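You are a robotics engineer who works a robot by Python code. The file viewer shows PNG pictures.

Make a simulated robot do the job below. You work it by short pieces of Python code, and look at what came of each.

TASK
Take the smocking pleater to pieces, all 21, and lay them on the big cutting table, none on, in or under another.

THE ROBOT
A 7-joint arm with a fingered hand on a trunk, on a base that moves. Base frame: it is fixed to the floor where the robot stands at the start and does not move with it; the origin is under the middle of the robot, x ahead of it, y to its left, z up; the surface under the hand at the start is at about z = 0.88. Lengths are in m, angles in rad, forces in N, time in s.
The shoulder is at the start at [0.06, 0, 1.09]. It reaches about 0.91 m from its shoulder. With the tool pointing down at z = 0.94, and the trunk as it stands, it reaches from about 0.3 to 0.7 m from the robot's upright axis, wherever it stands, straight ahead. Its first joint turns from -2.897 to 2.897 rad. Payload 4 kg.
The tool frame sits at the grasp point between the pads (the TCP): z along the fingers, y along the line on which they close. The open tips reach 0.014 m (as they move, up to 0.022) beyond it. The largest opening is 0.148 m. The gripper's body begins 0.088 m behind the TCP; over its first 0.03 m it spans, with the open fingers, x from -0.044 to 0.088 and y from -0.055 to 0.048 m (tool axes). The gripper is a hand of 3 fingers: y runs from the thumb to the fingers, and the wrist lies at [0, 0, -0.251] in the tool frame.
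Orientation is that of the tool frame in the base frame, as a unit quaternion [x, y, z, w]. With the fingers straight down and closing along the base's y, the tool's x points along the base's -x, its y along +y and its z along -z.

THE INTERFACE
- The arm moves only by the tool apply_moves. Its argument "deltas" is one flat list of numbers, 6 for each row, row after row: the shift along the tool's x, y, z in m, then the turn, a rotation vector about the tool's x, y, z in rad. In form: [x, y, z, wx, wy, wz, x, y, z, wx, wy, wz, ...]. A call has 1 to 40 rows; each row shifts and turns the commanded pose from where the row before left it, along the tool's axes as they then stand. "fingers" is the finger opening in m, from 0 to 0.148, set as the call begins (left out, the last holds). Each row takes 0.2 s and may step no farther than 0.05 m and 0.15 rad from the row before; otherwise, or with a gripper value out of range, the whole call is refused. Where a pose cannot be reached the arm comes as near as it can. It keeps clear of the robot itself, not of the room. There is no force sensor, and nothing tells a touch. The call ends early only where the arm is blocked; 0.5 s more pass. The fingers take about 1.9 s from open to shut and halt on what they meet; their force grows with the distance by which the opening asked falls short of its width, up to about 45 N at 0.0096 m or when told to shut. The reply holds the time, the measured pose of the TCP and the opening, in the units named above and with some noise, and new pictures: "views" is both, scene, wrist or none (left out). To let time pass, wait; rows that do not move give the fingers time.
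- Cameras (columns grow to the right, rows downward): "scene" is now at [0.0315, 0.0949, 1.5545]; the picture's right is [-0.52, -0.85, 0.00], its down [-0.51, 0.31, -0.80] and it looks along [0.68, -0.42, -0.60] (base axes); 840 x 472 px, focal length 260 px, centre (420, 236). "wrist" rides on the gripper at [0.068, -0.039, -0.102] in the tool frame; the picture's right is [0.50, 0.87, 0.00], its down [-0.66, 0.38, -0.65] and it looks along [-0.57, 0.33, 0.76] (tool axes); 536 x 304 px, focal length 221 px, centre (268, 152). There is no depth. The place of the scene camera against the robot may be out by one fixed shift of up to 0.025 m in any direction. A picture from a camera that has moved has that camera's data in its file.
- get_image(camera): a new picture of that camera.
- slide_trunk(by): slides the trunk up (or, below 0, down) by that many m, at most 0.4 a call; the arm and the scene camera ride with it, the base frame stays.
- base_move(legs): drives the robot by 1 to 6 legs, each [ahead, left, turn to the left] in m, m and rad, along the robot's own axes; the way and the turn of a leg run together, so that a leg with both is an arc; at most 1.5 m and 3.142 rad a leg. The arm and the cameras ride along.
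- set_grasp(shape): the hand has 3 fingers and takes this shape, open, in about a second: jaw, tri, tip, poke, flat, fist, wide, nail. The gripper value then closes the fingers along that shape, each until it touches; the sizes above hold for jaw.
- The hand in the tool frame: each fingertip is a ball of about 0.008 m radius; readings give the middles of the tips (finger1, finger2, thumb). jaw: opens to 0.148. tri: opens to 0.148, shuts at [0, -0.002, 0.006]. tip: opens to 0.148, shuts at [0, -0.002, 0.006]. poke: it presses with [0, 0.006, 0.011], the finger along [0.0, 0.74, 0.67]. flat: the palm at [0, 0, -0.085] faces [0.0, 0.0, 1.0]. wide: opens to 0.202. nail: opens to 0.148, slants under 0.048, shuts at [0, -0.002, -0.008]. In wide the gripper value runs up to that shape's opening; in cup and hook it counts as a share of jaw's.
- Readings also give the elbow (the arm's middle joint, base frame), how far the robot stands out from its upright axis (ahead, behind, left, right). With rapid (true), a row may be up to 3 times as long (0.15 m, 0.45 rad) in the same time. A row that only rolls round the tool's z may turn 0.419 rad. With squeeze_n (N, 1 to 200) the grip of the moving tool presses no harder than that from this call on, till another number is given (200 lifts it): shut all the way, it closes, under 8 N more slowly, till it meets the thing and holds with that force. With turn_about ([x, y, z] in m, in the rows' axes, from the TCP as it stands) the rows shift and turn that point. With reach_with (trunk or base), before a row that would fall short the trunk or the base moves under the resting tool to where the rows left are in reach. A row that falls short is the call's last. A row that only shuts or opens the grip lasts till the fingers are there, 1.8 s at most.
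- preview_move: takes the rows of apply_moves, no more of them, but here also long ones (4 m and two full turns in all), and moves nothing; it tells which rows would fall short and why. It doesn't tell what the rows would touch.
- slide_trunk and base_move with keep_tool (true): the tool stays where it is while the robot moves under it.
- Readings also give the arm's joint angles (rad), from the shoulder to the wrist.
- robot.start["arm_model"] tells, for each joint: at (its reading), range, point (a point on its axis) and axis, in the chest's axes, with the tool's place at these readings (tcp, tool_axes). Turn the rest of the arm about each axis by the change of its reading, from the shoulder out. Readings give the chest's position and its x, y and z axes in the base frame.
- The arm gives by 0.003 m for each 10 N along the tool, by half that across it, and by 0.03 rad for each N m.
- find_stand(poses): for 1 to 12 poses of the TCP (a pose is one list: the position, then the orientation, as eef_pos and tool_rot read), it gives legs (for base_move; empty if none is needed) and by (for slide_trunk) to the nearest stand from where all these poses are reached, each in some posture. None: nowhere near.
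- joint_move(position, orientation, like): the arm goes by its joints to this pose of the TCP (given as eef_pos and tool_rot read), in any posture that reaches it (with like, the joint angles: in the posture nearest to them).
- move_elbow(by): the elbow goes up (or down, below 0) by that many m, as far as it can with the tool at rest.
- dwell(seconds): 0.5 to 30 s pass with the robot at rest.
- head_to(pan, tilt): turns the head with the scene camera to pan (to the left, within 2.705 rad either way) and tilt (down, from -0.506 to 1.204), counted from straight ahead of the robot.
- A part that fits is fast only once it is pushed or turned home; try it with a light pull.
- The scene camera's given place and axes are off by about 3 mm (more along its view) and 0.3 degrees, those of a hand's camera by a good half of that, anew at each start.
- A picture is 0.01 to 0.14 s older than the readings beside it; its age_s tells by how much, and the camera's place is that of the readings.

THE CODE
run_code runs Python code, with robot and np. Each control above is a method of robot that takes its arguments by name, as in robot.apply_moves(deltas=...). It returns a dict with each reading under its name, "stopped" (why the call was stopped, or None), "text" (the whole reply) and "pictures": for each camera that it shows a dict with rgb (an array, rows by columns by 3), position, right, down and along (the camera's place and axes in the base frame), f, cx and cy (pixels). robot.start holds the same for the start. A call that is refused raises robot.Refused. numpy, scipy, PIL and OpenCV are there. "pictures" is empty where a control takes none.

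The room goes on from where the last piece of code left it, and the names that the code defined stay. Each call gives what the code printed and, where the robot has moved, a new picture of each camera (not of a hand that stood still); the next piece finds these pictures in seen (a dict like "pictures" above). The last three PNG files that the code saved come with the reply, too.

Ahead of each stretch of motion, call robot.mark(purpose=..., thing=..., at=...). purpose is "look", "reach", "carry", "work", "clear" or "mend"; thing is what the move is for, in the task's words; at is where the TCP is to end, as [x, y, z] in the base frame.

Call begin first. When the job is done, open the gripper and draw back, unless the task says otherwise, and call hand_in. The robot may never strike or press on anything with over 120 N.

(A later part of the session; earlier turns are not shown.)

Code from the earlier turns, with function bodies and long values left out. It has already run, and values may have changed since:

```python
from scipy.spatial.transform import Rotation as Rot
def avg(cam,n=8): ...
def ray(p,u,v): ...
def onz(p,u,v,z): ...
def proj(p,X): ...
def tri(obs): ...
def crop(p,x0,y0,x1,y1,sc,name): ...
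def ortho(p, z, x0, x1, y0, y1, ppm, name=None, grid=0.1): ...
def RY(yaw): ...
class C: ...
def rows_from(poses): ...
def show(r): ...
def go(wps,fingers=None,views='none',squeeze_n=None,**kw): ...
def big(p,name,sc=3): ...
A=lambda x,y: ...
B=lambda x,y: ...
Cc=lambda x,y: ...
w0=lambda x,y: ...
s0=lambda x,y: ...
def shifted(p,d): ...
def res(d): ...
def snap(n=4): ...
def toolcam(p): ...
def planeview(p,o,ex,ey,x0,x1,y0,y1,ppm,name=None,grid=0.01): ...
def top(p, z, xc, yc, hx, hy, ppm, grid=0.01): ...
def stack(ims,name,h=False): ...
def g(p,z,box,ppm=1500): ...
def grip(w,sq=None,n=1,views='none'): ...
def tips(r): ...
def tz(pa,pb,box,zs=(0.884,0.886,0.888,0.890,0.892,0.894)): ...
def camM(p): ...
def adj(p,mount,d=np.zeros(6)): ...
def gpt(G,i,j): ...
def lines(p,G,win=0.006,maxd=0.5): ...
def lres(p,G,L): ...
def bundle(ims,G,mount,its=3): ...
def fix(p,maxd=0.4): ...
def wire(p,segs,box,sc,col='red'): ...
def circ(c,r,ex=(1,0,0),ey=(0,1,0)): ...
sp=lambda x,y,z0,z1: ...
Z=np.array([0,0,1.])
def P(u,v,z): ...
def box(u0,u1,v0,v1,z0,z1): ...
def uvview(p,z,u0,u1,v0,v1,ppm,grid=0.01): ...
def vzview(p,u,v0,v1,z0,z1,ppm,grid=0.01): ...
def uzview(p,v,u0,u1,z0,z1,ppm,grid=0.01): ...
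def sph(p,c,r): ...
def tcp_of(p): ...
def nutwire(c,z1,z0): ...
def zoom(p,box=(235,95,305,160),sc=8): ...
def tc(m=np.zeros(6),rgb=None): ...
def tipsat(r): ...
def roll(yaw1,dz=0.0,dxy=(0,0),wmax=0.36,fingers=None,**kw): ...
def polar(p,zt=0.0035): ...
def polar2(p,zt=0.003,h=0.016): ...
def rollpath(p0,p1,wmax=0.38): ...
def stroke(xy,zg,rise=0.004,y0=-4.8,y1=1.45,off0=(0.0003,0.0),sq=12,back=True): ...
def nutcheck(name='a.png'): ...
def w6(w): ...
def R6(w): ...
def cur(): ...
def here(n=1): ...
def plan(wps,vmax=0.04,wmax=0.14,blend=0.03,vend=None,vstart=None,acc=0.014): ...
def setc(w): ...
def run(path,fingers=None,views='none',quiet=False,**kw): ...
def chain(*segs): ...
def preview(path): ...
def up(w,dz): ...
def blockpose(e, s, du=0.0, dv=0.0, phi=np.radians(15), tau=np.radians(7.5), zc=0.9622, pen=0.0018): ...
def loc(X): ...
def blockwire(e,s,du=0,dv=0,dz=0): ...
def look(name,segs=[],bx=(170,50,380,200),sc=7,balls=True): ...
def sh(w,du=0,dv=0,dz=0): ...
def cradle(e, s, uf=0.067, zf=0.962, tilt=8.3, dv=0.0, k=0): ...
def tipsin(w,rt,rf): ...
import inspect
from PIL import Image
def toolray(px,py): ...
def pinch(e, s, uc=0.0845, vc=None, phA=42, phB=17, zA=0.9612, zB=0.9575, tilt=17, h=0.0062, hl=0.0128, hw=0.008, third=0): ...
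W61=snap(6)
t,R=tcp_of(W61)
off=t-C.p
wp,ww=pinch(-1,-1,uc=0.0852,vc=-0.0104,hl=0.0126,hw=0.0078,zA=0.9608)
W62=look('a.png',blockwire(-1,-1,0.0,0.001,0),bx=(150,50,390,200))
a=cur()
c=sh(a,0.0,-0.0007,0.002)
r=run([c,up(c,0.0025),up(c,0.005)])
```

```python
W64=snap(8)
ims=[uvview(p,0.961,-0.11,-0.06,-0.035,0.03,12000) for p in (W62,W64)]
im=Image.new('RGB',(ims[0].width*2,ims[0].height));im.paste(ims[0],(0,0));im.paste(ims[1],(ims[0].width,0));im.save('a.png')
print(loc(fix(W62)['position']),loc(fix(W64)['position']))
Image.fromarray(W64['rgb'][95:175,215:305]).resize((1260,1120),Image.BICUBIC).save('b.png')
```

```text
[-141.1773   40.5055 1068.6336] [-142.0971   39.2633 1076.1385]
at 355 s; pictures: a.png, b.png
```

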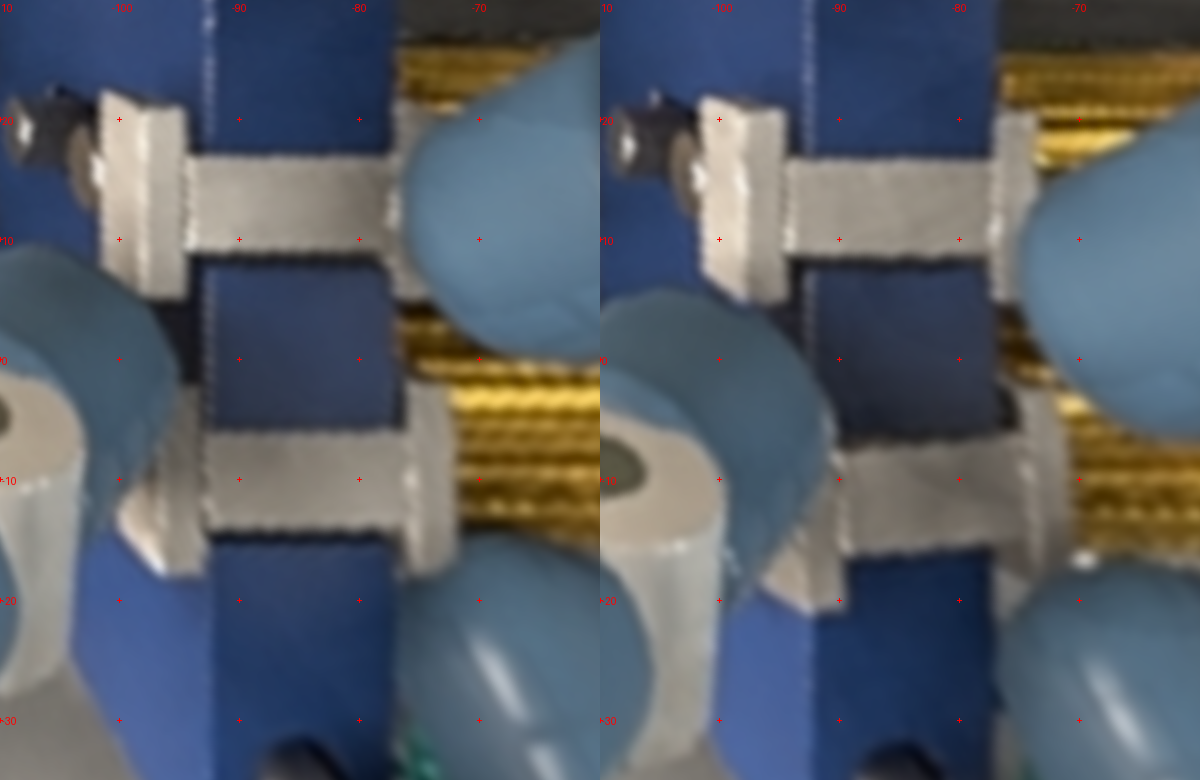

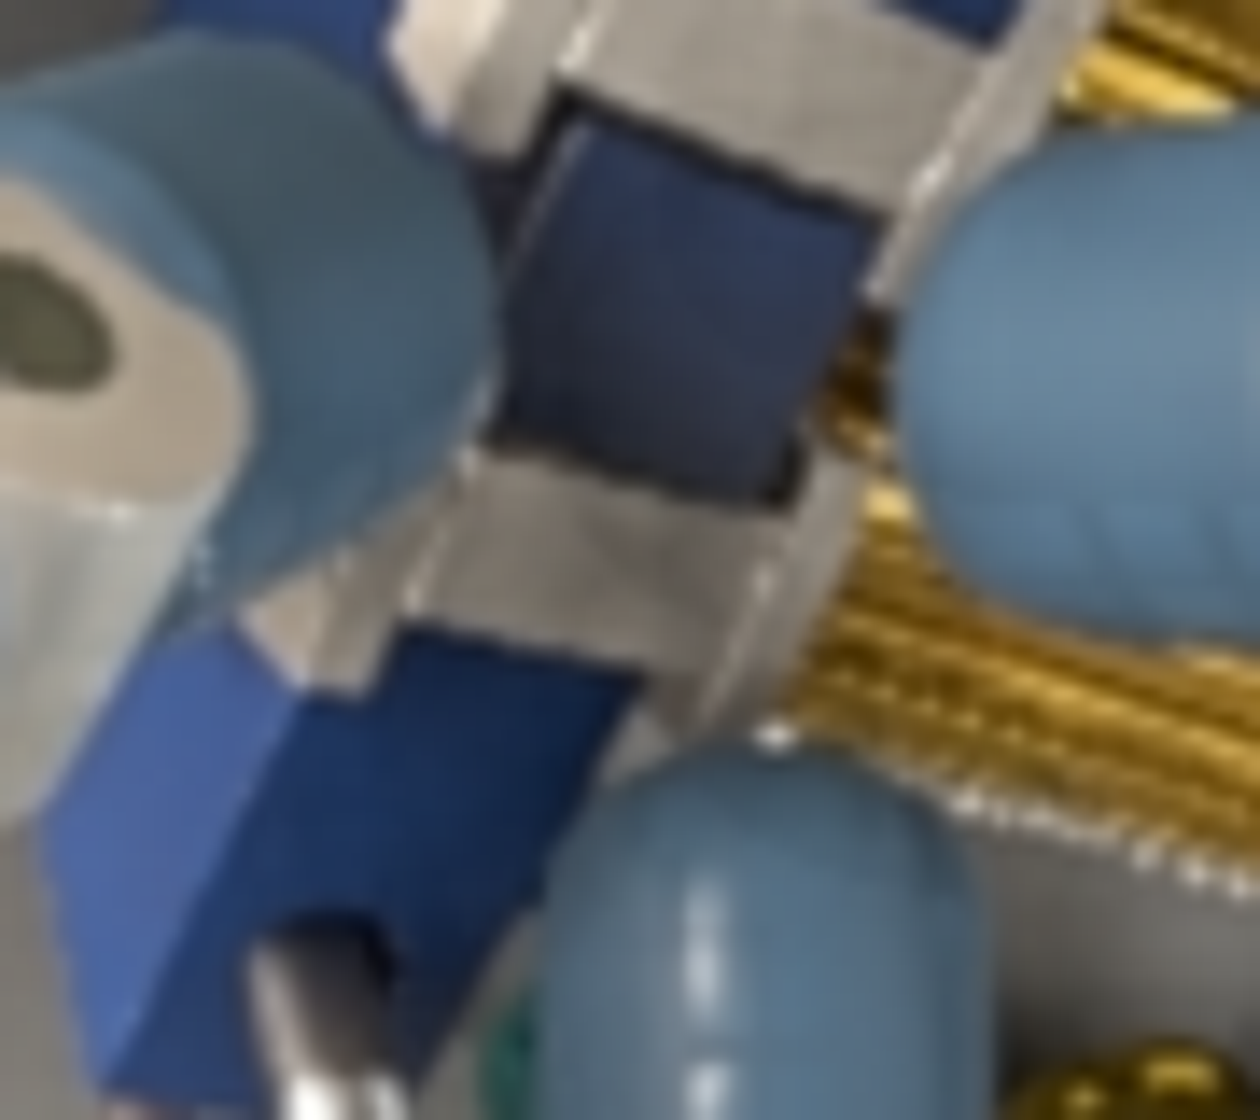

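```python
DIRS=np.array([[.866,.5,0],[-.866,.5,0],[0,-1.,0]])
def fmodel(w,rs):
    out=[]
    for d,r in zip(DIRS,np.broadcast_to(rs,3)):
        k=[(r,0.006,0.008),(r+0.013*min(1,(0.075-r)/0.05),-0.013,0.0095),(0.052+0.25*r,-0.047,0.012),(0.035,-0.10,0.013)]
        pts=[]
        for (r0,z0,a0),(r1,z1,a1) in zip(k[:-1],k[1:]):
            for t in np.linspace(0,1,12): pts.append(np.r_[w[:3]+R6(w).apply(d*(r0+(r1-r0)*t)+[0,0,z0+(z1-z0)*t]),a0+(a1-a0)*t])
        out.append(np.array(pts))
    return out
def studgap(w,rs):
    g=[]
    for f in fmodel(w,rs):
        m=9
        for e in(-1,1):
            for s in(-1,1):
                c=P(e*0.085,s*0.0362+0.0013,0)[:2]
                d=np.hypot(np.maximum(np.linalg.norm(f[:,:2]-c,axis=1)-0.003,0),np.maximum(f[:,2]-0.9875,0))-f[:,3];m=min(m,d.min())
        g.append(round(m*1000,1))
    return g
kw=dict(uc=0.0852,vc=-0.0104,hl=0.0126,hw=0.0078,zA=0.9600,zB=0.9522,phA=45,phB=20,h=0.0053,tilt=23)
wp,ww=pinch(-1,-1,**kw);rf=0.008+ww/2
n2=R6(wp).apply(DIRS[0]);w0=wp.copy();w0[:3]+=n2*0.0016
print(wp,ww,tipsin(wp,rf,rf),tipsin(wp,rf-0.007,rf-0.007)[0],tipsin(w0,0.029,0.029),studgap(wp,rf),studgap(w0,0.029))
print(preview(plan([w0])))
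```

```text
[ 0.4866  0.02    0.966  -1.5009  0.2695 -0.3516] 0.03104201038742474 [[-70.9, 17.6, 969.6], [-68.9, -21.9, 960.0], [-102.8, -0.8, 952.2]] [-73.8, 11.8, 966.9] [[-67.9, 23.4, 972.3], [-65.4, -25.3, 960.5], [-107.2, 0.7, 950.9]] [np.float64(6.9), np.float64(3.7), np.float64(27.5)] [np.float64(6.5), np.float64(7.0), np.float64(31.0)]
every row is in reach
fingertips at the last pose, as now bent (base frame): [[0.493, 0.035, 0.969], [0.5, 0.007, 0.961], [0.469, 0.022, 0.954]]
None
at 355 s; pictures: scene, wrist
```

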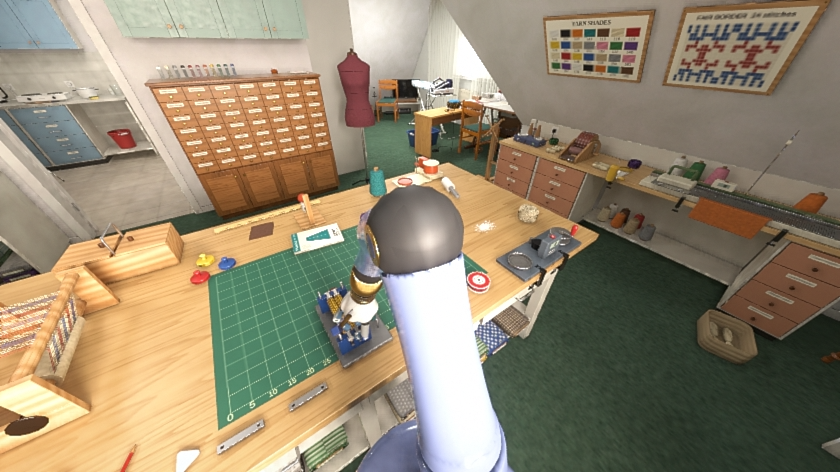

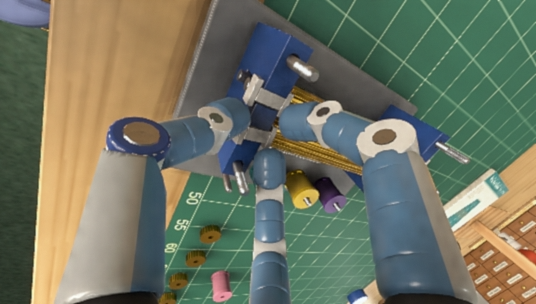

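```python
kw['tilt']=25
wp,ww=pinch(-1,-1,**kw);n2=R6(wp).apply(DIRS[0]);off=np.array([-0.0008,0.0006,-0.001])
wp[:3]-=off;w0=wp.copy();w0[:3]+=n2*0.0016
robot.mark(purpose='mend',thing='near right bearing block',at=w0[:3].tolist())
a=cur()
r=run(np.vstack([up(a,-0.001),up(a,-0.002),plan([w0],wmax=0.05,vmax=0.01,acc=0.004)]),fingers=0.043,squeeze_n=10);tips(r)
print('want',tipsin(pinch(-1,-1,**kw)[0]+np.r_[n2*0.0016,0,0,0],0.0295,0.0295))
W65=look('a.png',blockwire(-1,-1,0.0,0.001,0),bx=(150,50,390,200))
uvview(W65,0.961,-0.11,-0.06,-0.035,0.03,12000).save('b.png')
```

```text
t 356.7 pos [0.4874, 0.0201, 0.9673] err [-0.4 -0.3 -0.7] rot err [ 0.001 -0.003  0.001] w 0.0434 q [0.445, 0.372, 0.323, 2.269, 0.895, 0.305, -1.07] stop None
tips [[24.9, 14.1, 6.4], [-26.8, 14.3, 6.1], [1.1, -28.9, 6.2]] circle c(tool) [-1.   0.4] base [ 0.4 -1. ] d 42.7
want [[-68.2, 23.4, 973.9], [-65.1, -25.8, 960.4], [-107.7, 0.8, 950.6]]
tcp-cmd [-0.6 -0.7 -0.6] 170
tips uvz [[-68.6, 21.7, 973.6], [-65.3, -28.2, 960.2], [-107.0, 0.6, 951.3]]
at 357 s; pictures: scene, wrist, a.png, b.png
```

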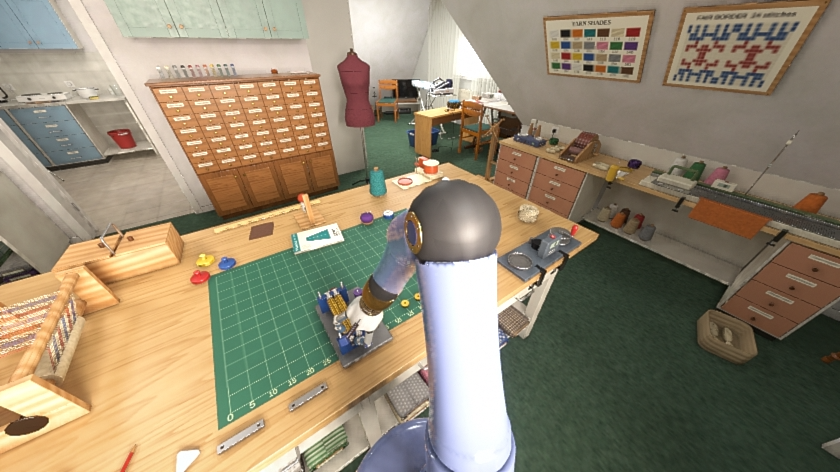

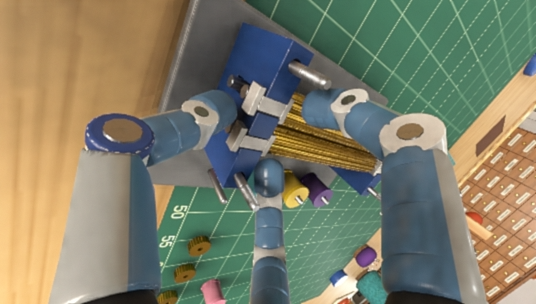

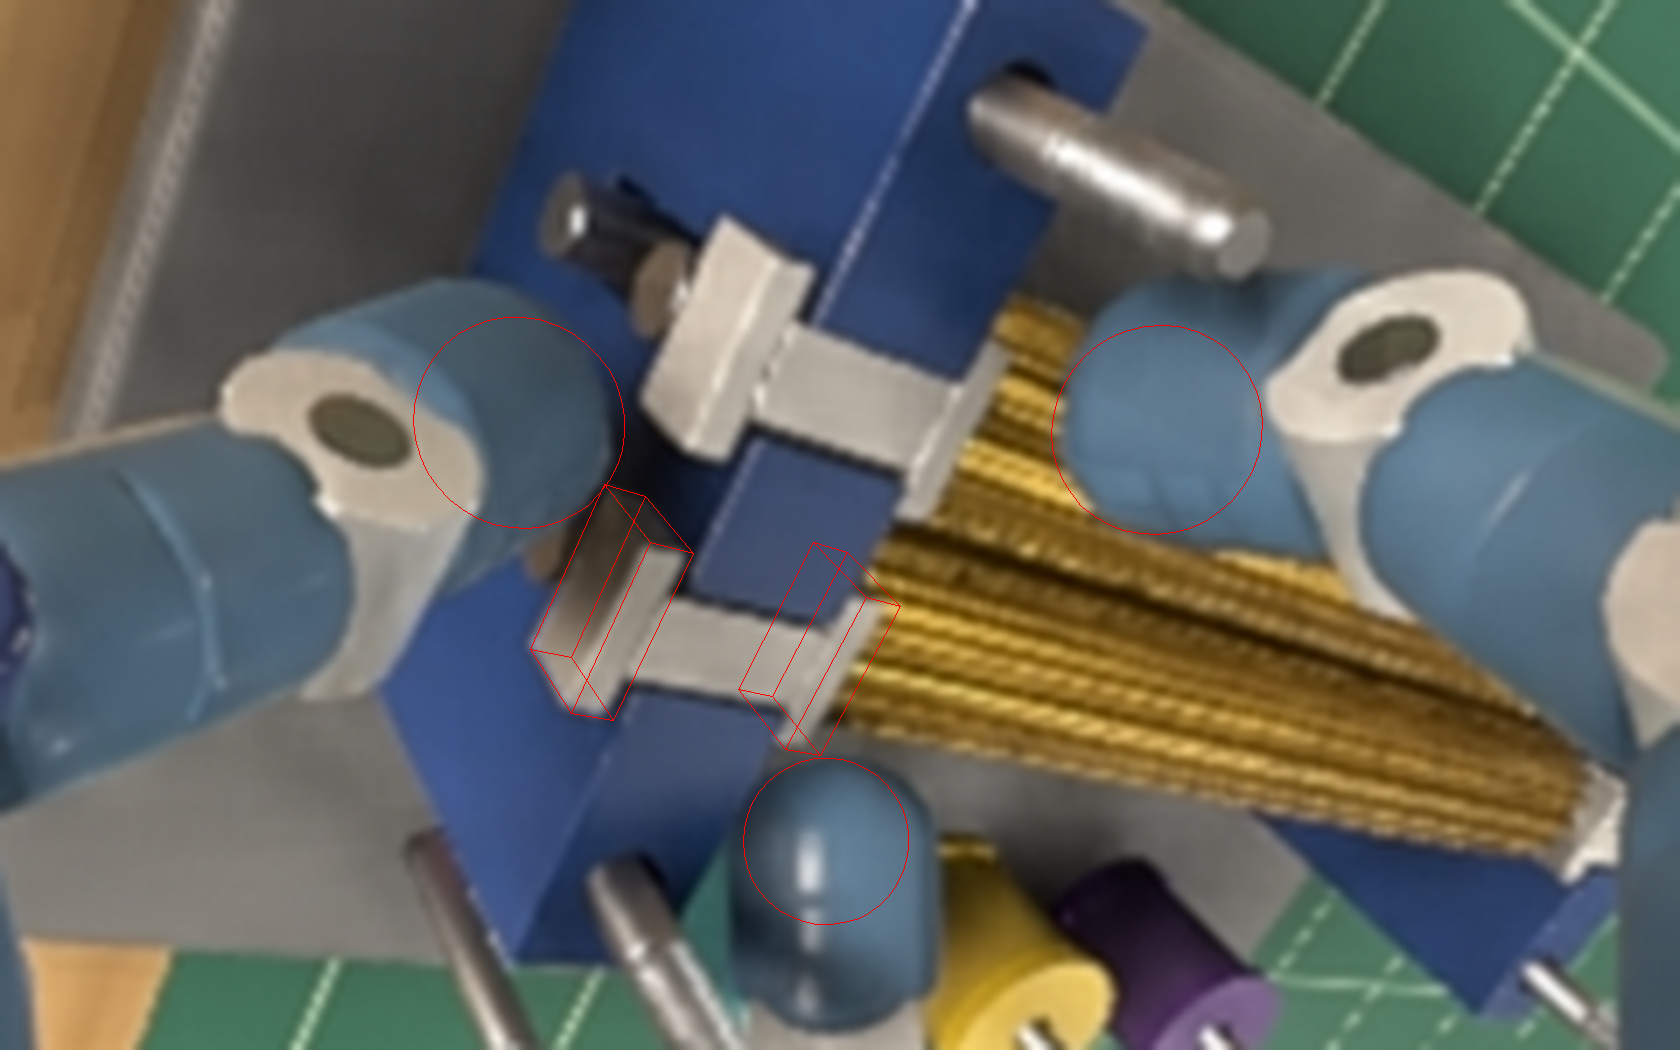

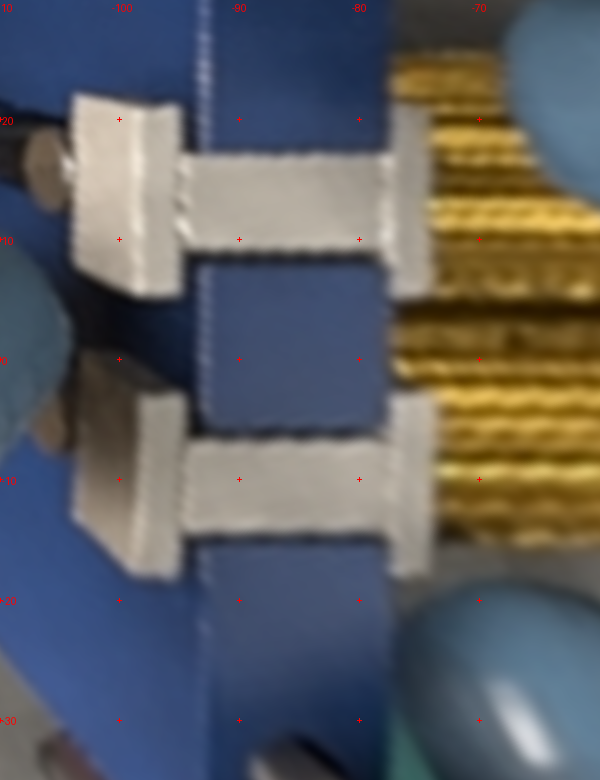

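```python
dcor=np.r_[-0.0002,0.0013,-0.0003,0,0,0]
w0=w0+dcor;wp=wp+dcor
run([w0])
r=run([(w0+wp)/2,wp,wp],fingers=ww-0.005,squeeze_n=10);tips(r)
W66=look('a.png',blockwire(-1,-1,0.0,0.001,0),bx=(150,50,390,200))
uvview(W66,0.961,-0.11,-0.06,-0.035,0.03,12000).save('b.png')
```

```text
t 357.3 pos [0.487, 0.0217, 0.966] err [-0.6 -0.  -1.7] rot err [ 0.002 -0.001  0.001] w 0.0434 q [0.442, 0.374, 0.326, 2.271, 0.895, 0.302, -1.066] stop None
t 358.6 pos [0.4863, 0.0202, 0.9658] err [-0.7 -0.2 -1.2] rot err [ 0.001 -0.003  0.001] w 0.0309 q [0.447, 0.372, 0.325, 2.272, 0.897, 0.302, -1.07] stop None
tips [[7.6, 4.1, 0.2], [-18.9, 13.9, 4.8], [0.8, -22.3, 4.7]] circle c(tool) [-10.9  -5.2] base [ -3.5 -10.5] d 25.4
tcp-cmd [-0.3 -1.   0.1] 171
tips uvz [[-79.5, 3.4, 970.5], [-67.1, -21.3, 963.0], [-101.9, -0.8, 954.8]]
at 359 s; pictures: scene, wrist, a.png, b.png
```

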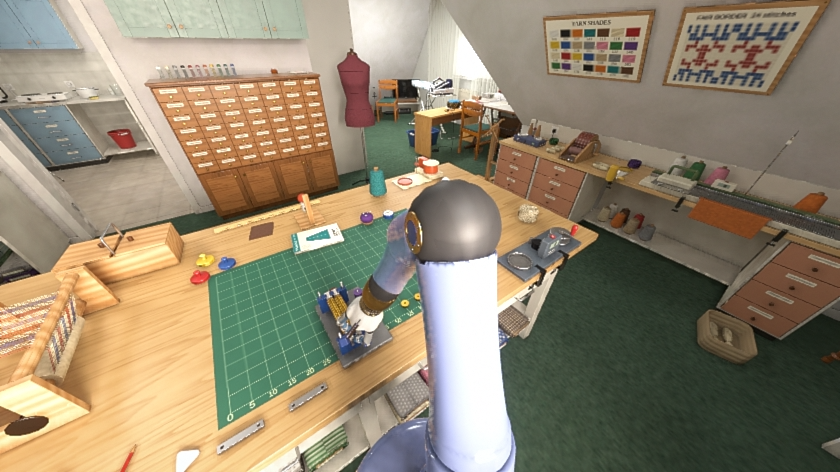

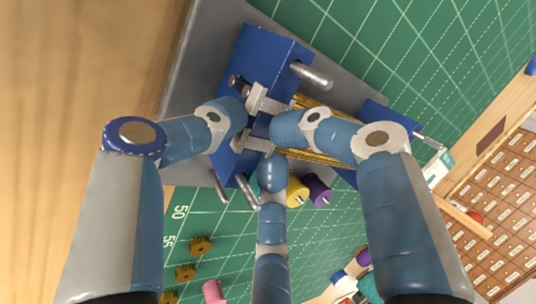

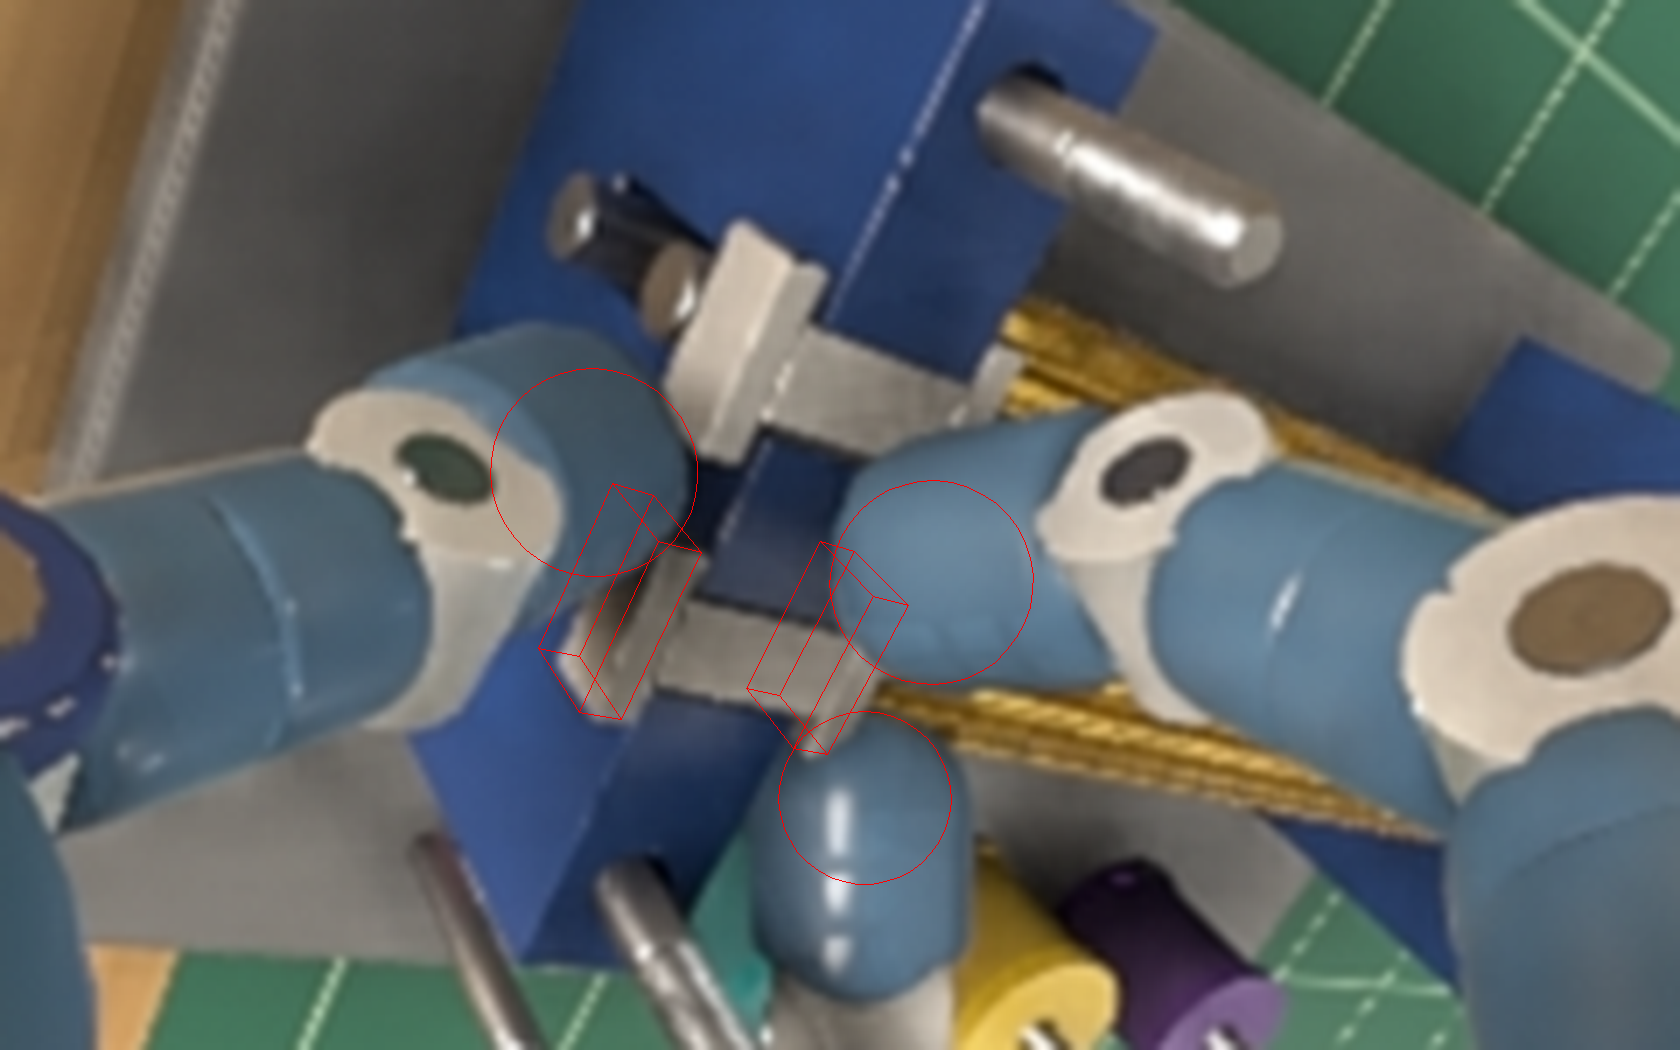

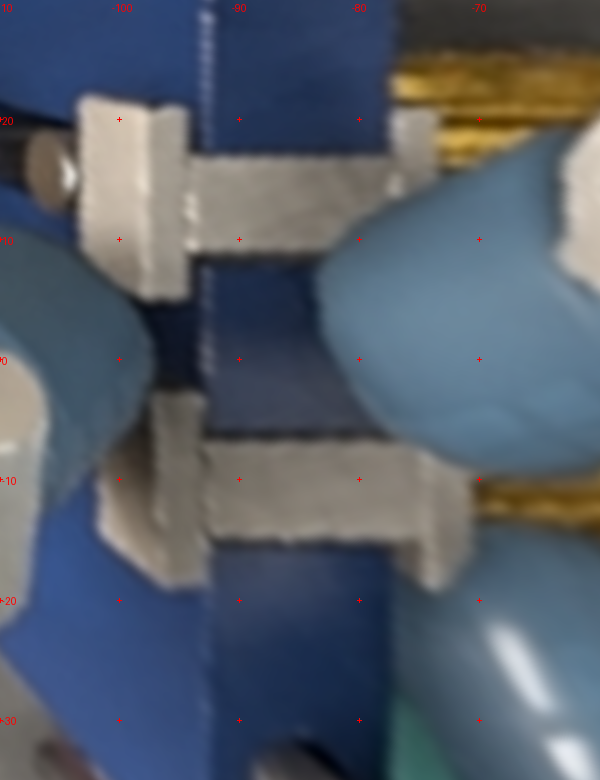

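```python
a=cur();c=sh(a,-0.0006,-0.0002,0.002)
robot.mark(purpose='carry',thing='near right bearing block',at=[0.44,-0.31,0.90])
r=run([c,up(c,0.0025),up(c,0.005)]);tips(r)
W67=look('a.png',blockwire(-1,-1,0.0005,0.001,0.007),bx=(150,50,390,200))
uvview(W67,0.968,-0.11,-0.06,-0.035,0.03,12000).save('b.png')
```

```text
t 359.7 pos [0.4867, 0.0204, 0.9728] err [ 0.3  0.2 -1.2] rot err [ 0.002 -0.001  0.002] w 0.0304 q [0.431, 0.353, 0.309, 2.269, 0.874, 0.323, -1.042] stop None
tips [[7.6, 4.1, 0.2], [-18.6, 12.8, 5.4], [0.8, -22.3, 4.7]] circle c(tool) [-10.1  -5.4] base [-3.8 -9.8] d 24.2
tcp-cmd [ 0.4  0.1 -0.8] 170
tips uvz [[-79.4, 4.3, 976.6], [-67.7, -19.9, 968.3], [-101.7, 0.1, 960.9]]
at 360 s; pictures: scene, wrist, a.png, b.png
```

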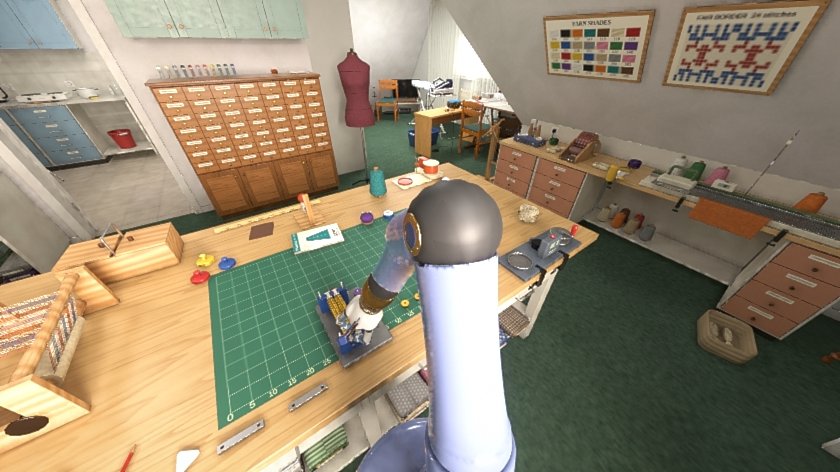

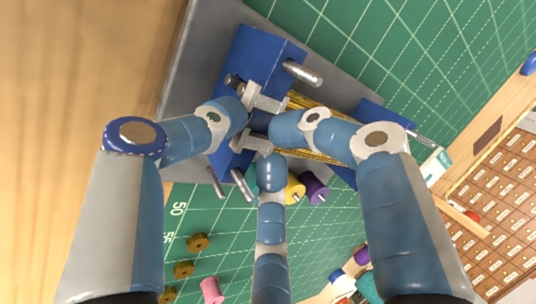

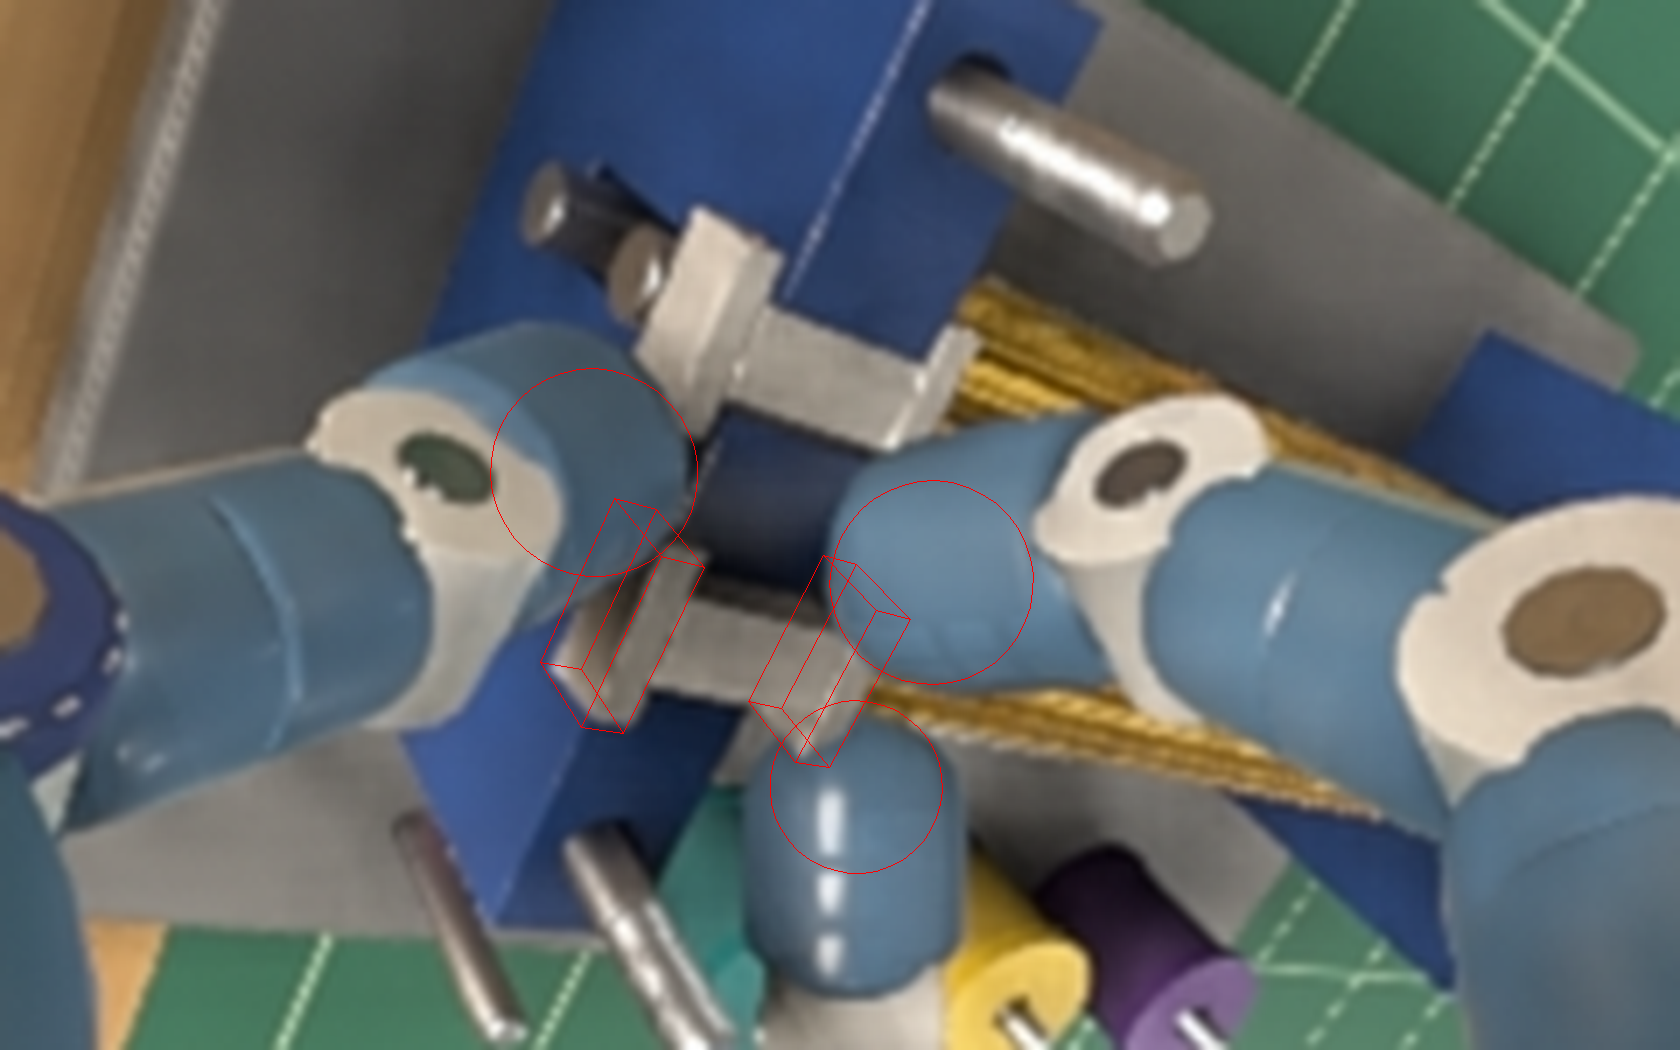

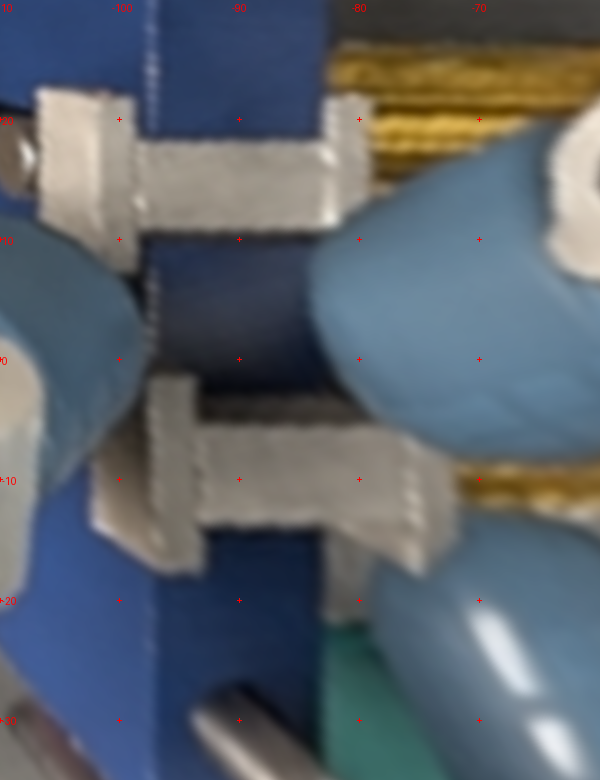

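```python
def fromR(p,Rm,yaw0):
    upv=-Rm.apply([0,0,1]);ax=np.cross(Z,upv);nn=np.linalg.norm(ax)
    tv=ax/nn*np.arccos(np.clip(upv[2],-1,1)) if nn>1e-9 else np.zeros(3)
    x0=(Rot.from_rotvec(-tv)*Rm).apply([0,1,0]);yaw=np.arctan2(x0[1],x0[0])-np.pi/2
    yaw+=2*np.pi*np.round((yaw0-yaw)/(2*np.pi))
    return np.r_[p,yaw,tv[:2]]
def blockplace(xy,dyaw,iA,iB,lev=8,gap=0.0095):
    tp=np.array(C.last['fingertips']);R0=C.R
    d=R0.apply(tp[iA]-tp[iB]);d[2]=0;d/=np.linalg.norm(d)
    Rn=Rot.from_rotvec(Z*dyaw)*Rot.from_rotvec(np.cross(Z,d)*np.radians(lev))*R0
    T=Rn.apply(tp);mid=(T[iA]+T[iB])/2
    p=np.r_[np.array(xy)-mid[:2],0.881+gap-T[:,2].min()]
    print('tip heights',((T[:,2]+p[2]-0.881)*1000).round(1))
    return fromR(p,Rn,C.yaw+dyaw)
wd=blockplace((0.44,-0.31),0.9,1,2)
a=cur()
path=chain([[up(a,0.003),up(a,0.006),up(a,0.010)],dict(wps=[up(a,0.05),np.r_[wd[:2],0.97,wd[3:]],wd],blend=[0.02,0.05],vend=0.004,vstart=0.008)]) if False else None
print(wd)
for e,s,th in((1,-1,0),(-1,1,1),(1,1,1)):
    k2=dict(kw);k2['vc']=None
    w,_=pinch(e,s,third=th,**k2);wr=w[:3]-R6(w).apply([0,0,0.251]);print(e,s,w,np.linalg.norm(wr-[0.06,0,1.15]))
```

```text
tip heights [22.6 11.3  9.5]
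[ 0.4365 -0.3039  0.9002 -0.6281  0.4173  0.1259]
1 -1 [ 0.6525  0.0303  0.9663 -0.4678  0.2516  0.4023] 0.6914990350219561
-1 1 [ 0.4858  0.0294  0.9663 -1.515  -0.2516 -0.4023] 0.3430031985798287
1 1 [ 0.6518  0.0402  0.9663 -2.5446 -0.3013  0.3665] 0.6908639525323873
at 360 s; pictures: none, as the robot has not moved
```

```python
a=cur()
mid=a+(wd-a)*0.45;mid[2]=a[2]+0.05
path=chain([up(a,0.003),up(a,0.007),up(a,0.013)],dict(wps=[up(a,0.05),mid,up(wd,0.04),wd],blend=[0.018,0.06,0.03],vend=0.004,vstart=0.010))
preview(path)
robot.mark(purpose='carry',thing='near right bearing block',at=wd[:3].tolist())
r=run(path);tips(r)
W68=look('a.png',[],bx=(150,50,390,200))
```

```text
every row is in reach
fingertips at the last pose, as now bent (base frame): [[0.433, -0.296, 0.903], [0.459, -0.301, 0.892], [0.423, -0.319, 0.889]]
t 363.5 pos [0.438, -0.304, 0.8999] err [ 1.5 -0.1 -0.3] rot err [-0.001 -0.001  0.001] w 0.0255 q [0.803, 0.99, 0.038, 1.265, 0.18, 1.278, -1.806] stop None
tips [[17.6, 10.8, 5.9], [-17.9, 10.0, 5.8], [-0.4, -20.0, 6.5]] circle c(tool) [0.1 0.4] base [0.2 0.3] d 24.8
tcp-cmd [ 0.5 -0.6  1.1] 79
tips uvz [[-160.2, -303.7, 904.6], [-134.0, -324.3, 892.6], [-166.7, -335.6, 890.1]]
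at 364 s; pictures: scene, wrist, a.png
```

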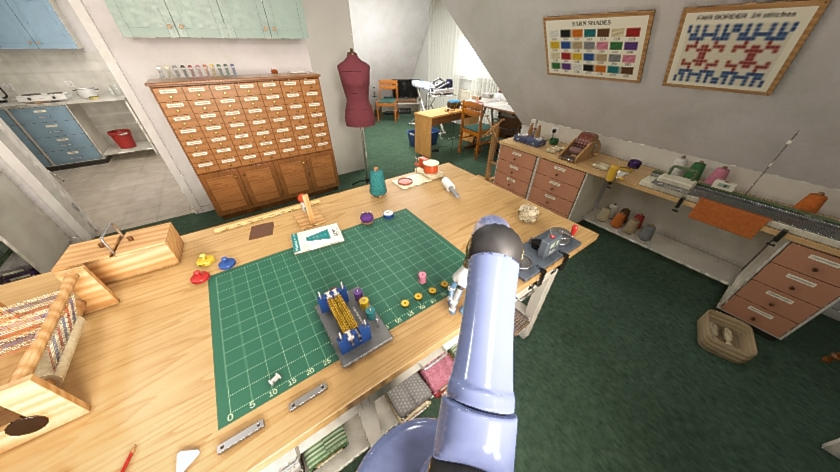

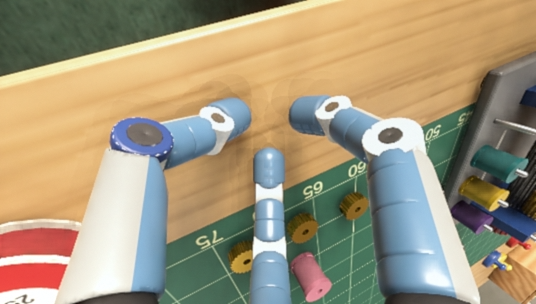

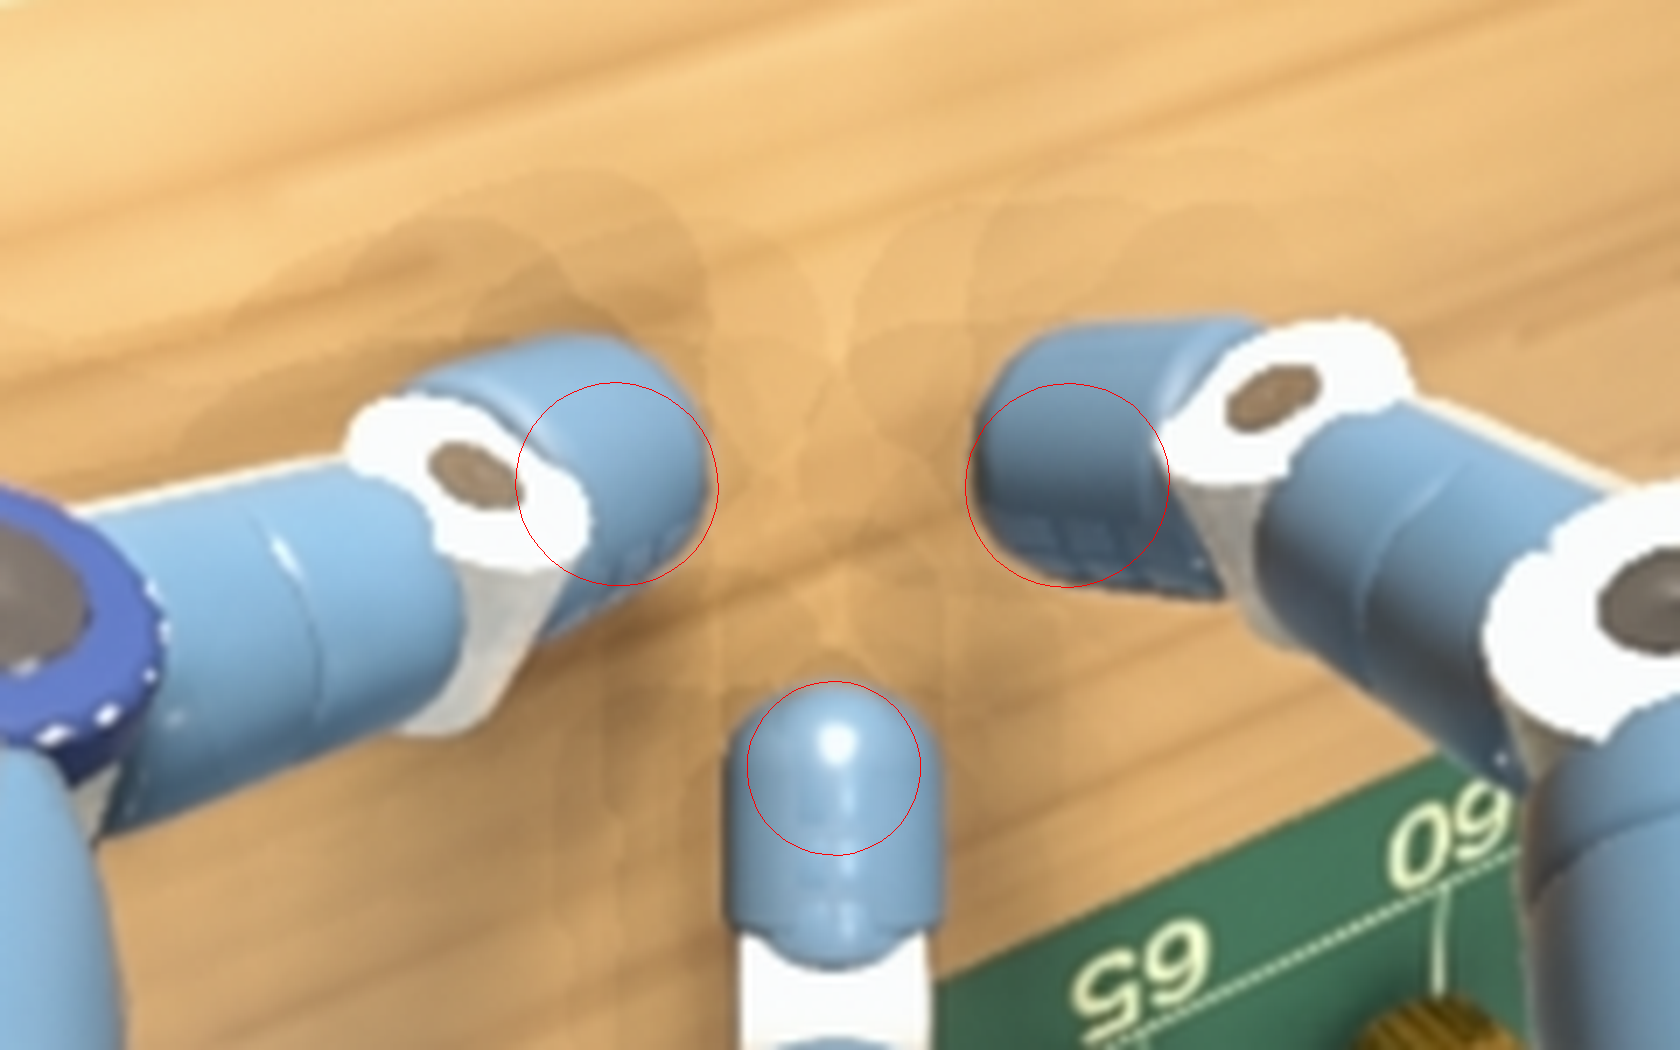

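```python
S=avg('scene',10)
Image.fromarray(S['rgb'][270:450,200:440]).resize((1440,1080),Image.BICUBIC).save('a.png')
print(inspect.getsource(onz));print(onz(S,275,379,0.888))
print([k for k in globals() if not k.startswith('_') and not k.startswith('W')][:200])
```

```text
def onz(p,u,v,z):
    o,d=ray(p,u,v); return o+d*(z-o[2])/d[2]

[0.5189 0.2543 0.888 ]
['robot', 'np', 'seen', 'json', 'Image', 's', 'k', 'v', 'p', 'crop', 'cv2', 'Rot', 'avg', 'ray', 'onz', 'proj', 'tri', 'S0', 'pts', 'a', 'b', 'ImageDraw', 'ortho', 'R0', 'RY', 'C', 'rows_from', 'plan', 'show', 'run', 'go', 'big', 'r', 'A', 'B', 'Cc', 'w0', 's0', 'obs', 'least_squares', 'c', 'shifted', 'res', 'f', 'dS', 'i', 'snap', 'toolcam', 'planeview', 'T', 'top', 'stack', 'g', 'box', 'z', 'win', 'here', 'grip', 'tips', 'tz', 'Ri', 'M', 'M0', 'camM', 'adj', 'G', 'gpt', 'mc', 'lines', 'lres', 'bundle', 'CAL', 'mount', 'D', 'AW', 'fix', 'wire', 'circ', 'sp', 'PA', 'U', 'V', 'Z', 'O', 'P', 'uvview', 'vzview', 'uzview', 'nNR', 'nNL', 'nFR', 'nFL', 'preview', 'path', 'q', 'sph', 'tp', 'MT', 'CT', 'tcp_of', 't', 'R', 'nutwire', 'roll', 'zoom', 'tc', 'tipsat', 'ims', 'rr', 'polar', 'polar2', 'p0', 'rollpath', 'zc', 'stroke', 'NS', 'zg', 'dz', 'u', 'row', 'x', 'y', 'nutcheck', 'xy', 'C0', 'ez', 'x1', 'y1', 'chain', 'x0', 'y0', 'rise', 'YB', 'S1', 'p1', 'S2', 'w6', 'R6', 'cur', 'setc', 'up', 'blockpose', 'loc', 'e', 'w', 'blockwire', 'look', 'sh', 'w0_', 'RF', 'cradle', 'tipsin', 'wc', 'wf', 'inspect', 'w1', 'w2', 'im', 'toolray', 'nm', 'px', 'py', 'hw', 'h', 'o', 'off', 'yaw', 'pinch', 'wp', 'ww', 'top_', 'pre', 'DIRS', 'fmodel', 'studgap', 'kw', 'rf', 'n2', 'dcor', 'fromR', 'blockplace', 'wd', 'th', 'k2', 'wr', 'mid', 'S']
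at 364 s; pictures: a.png
```

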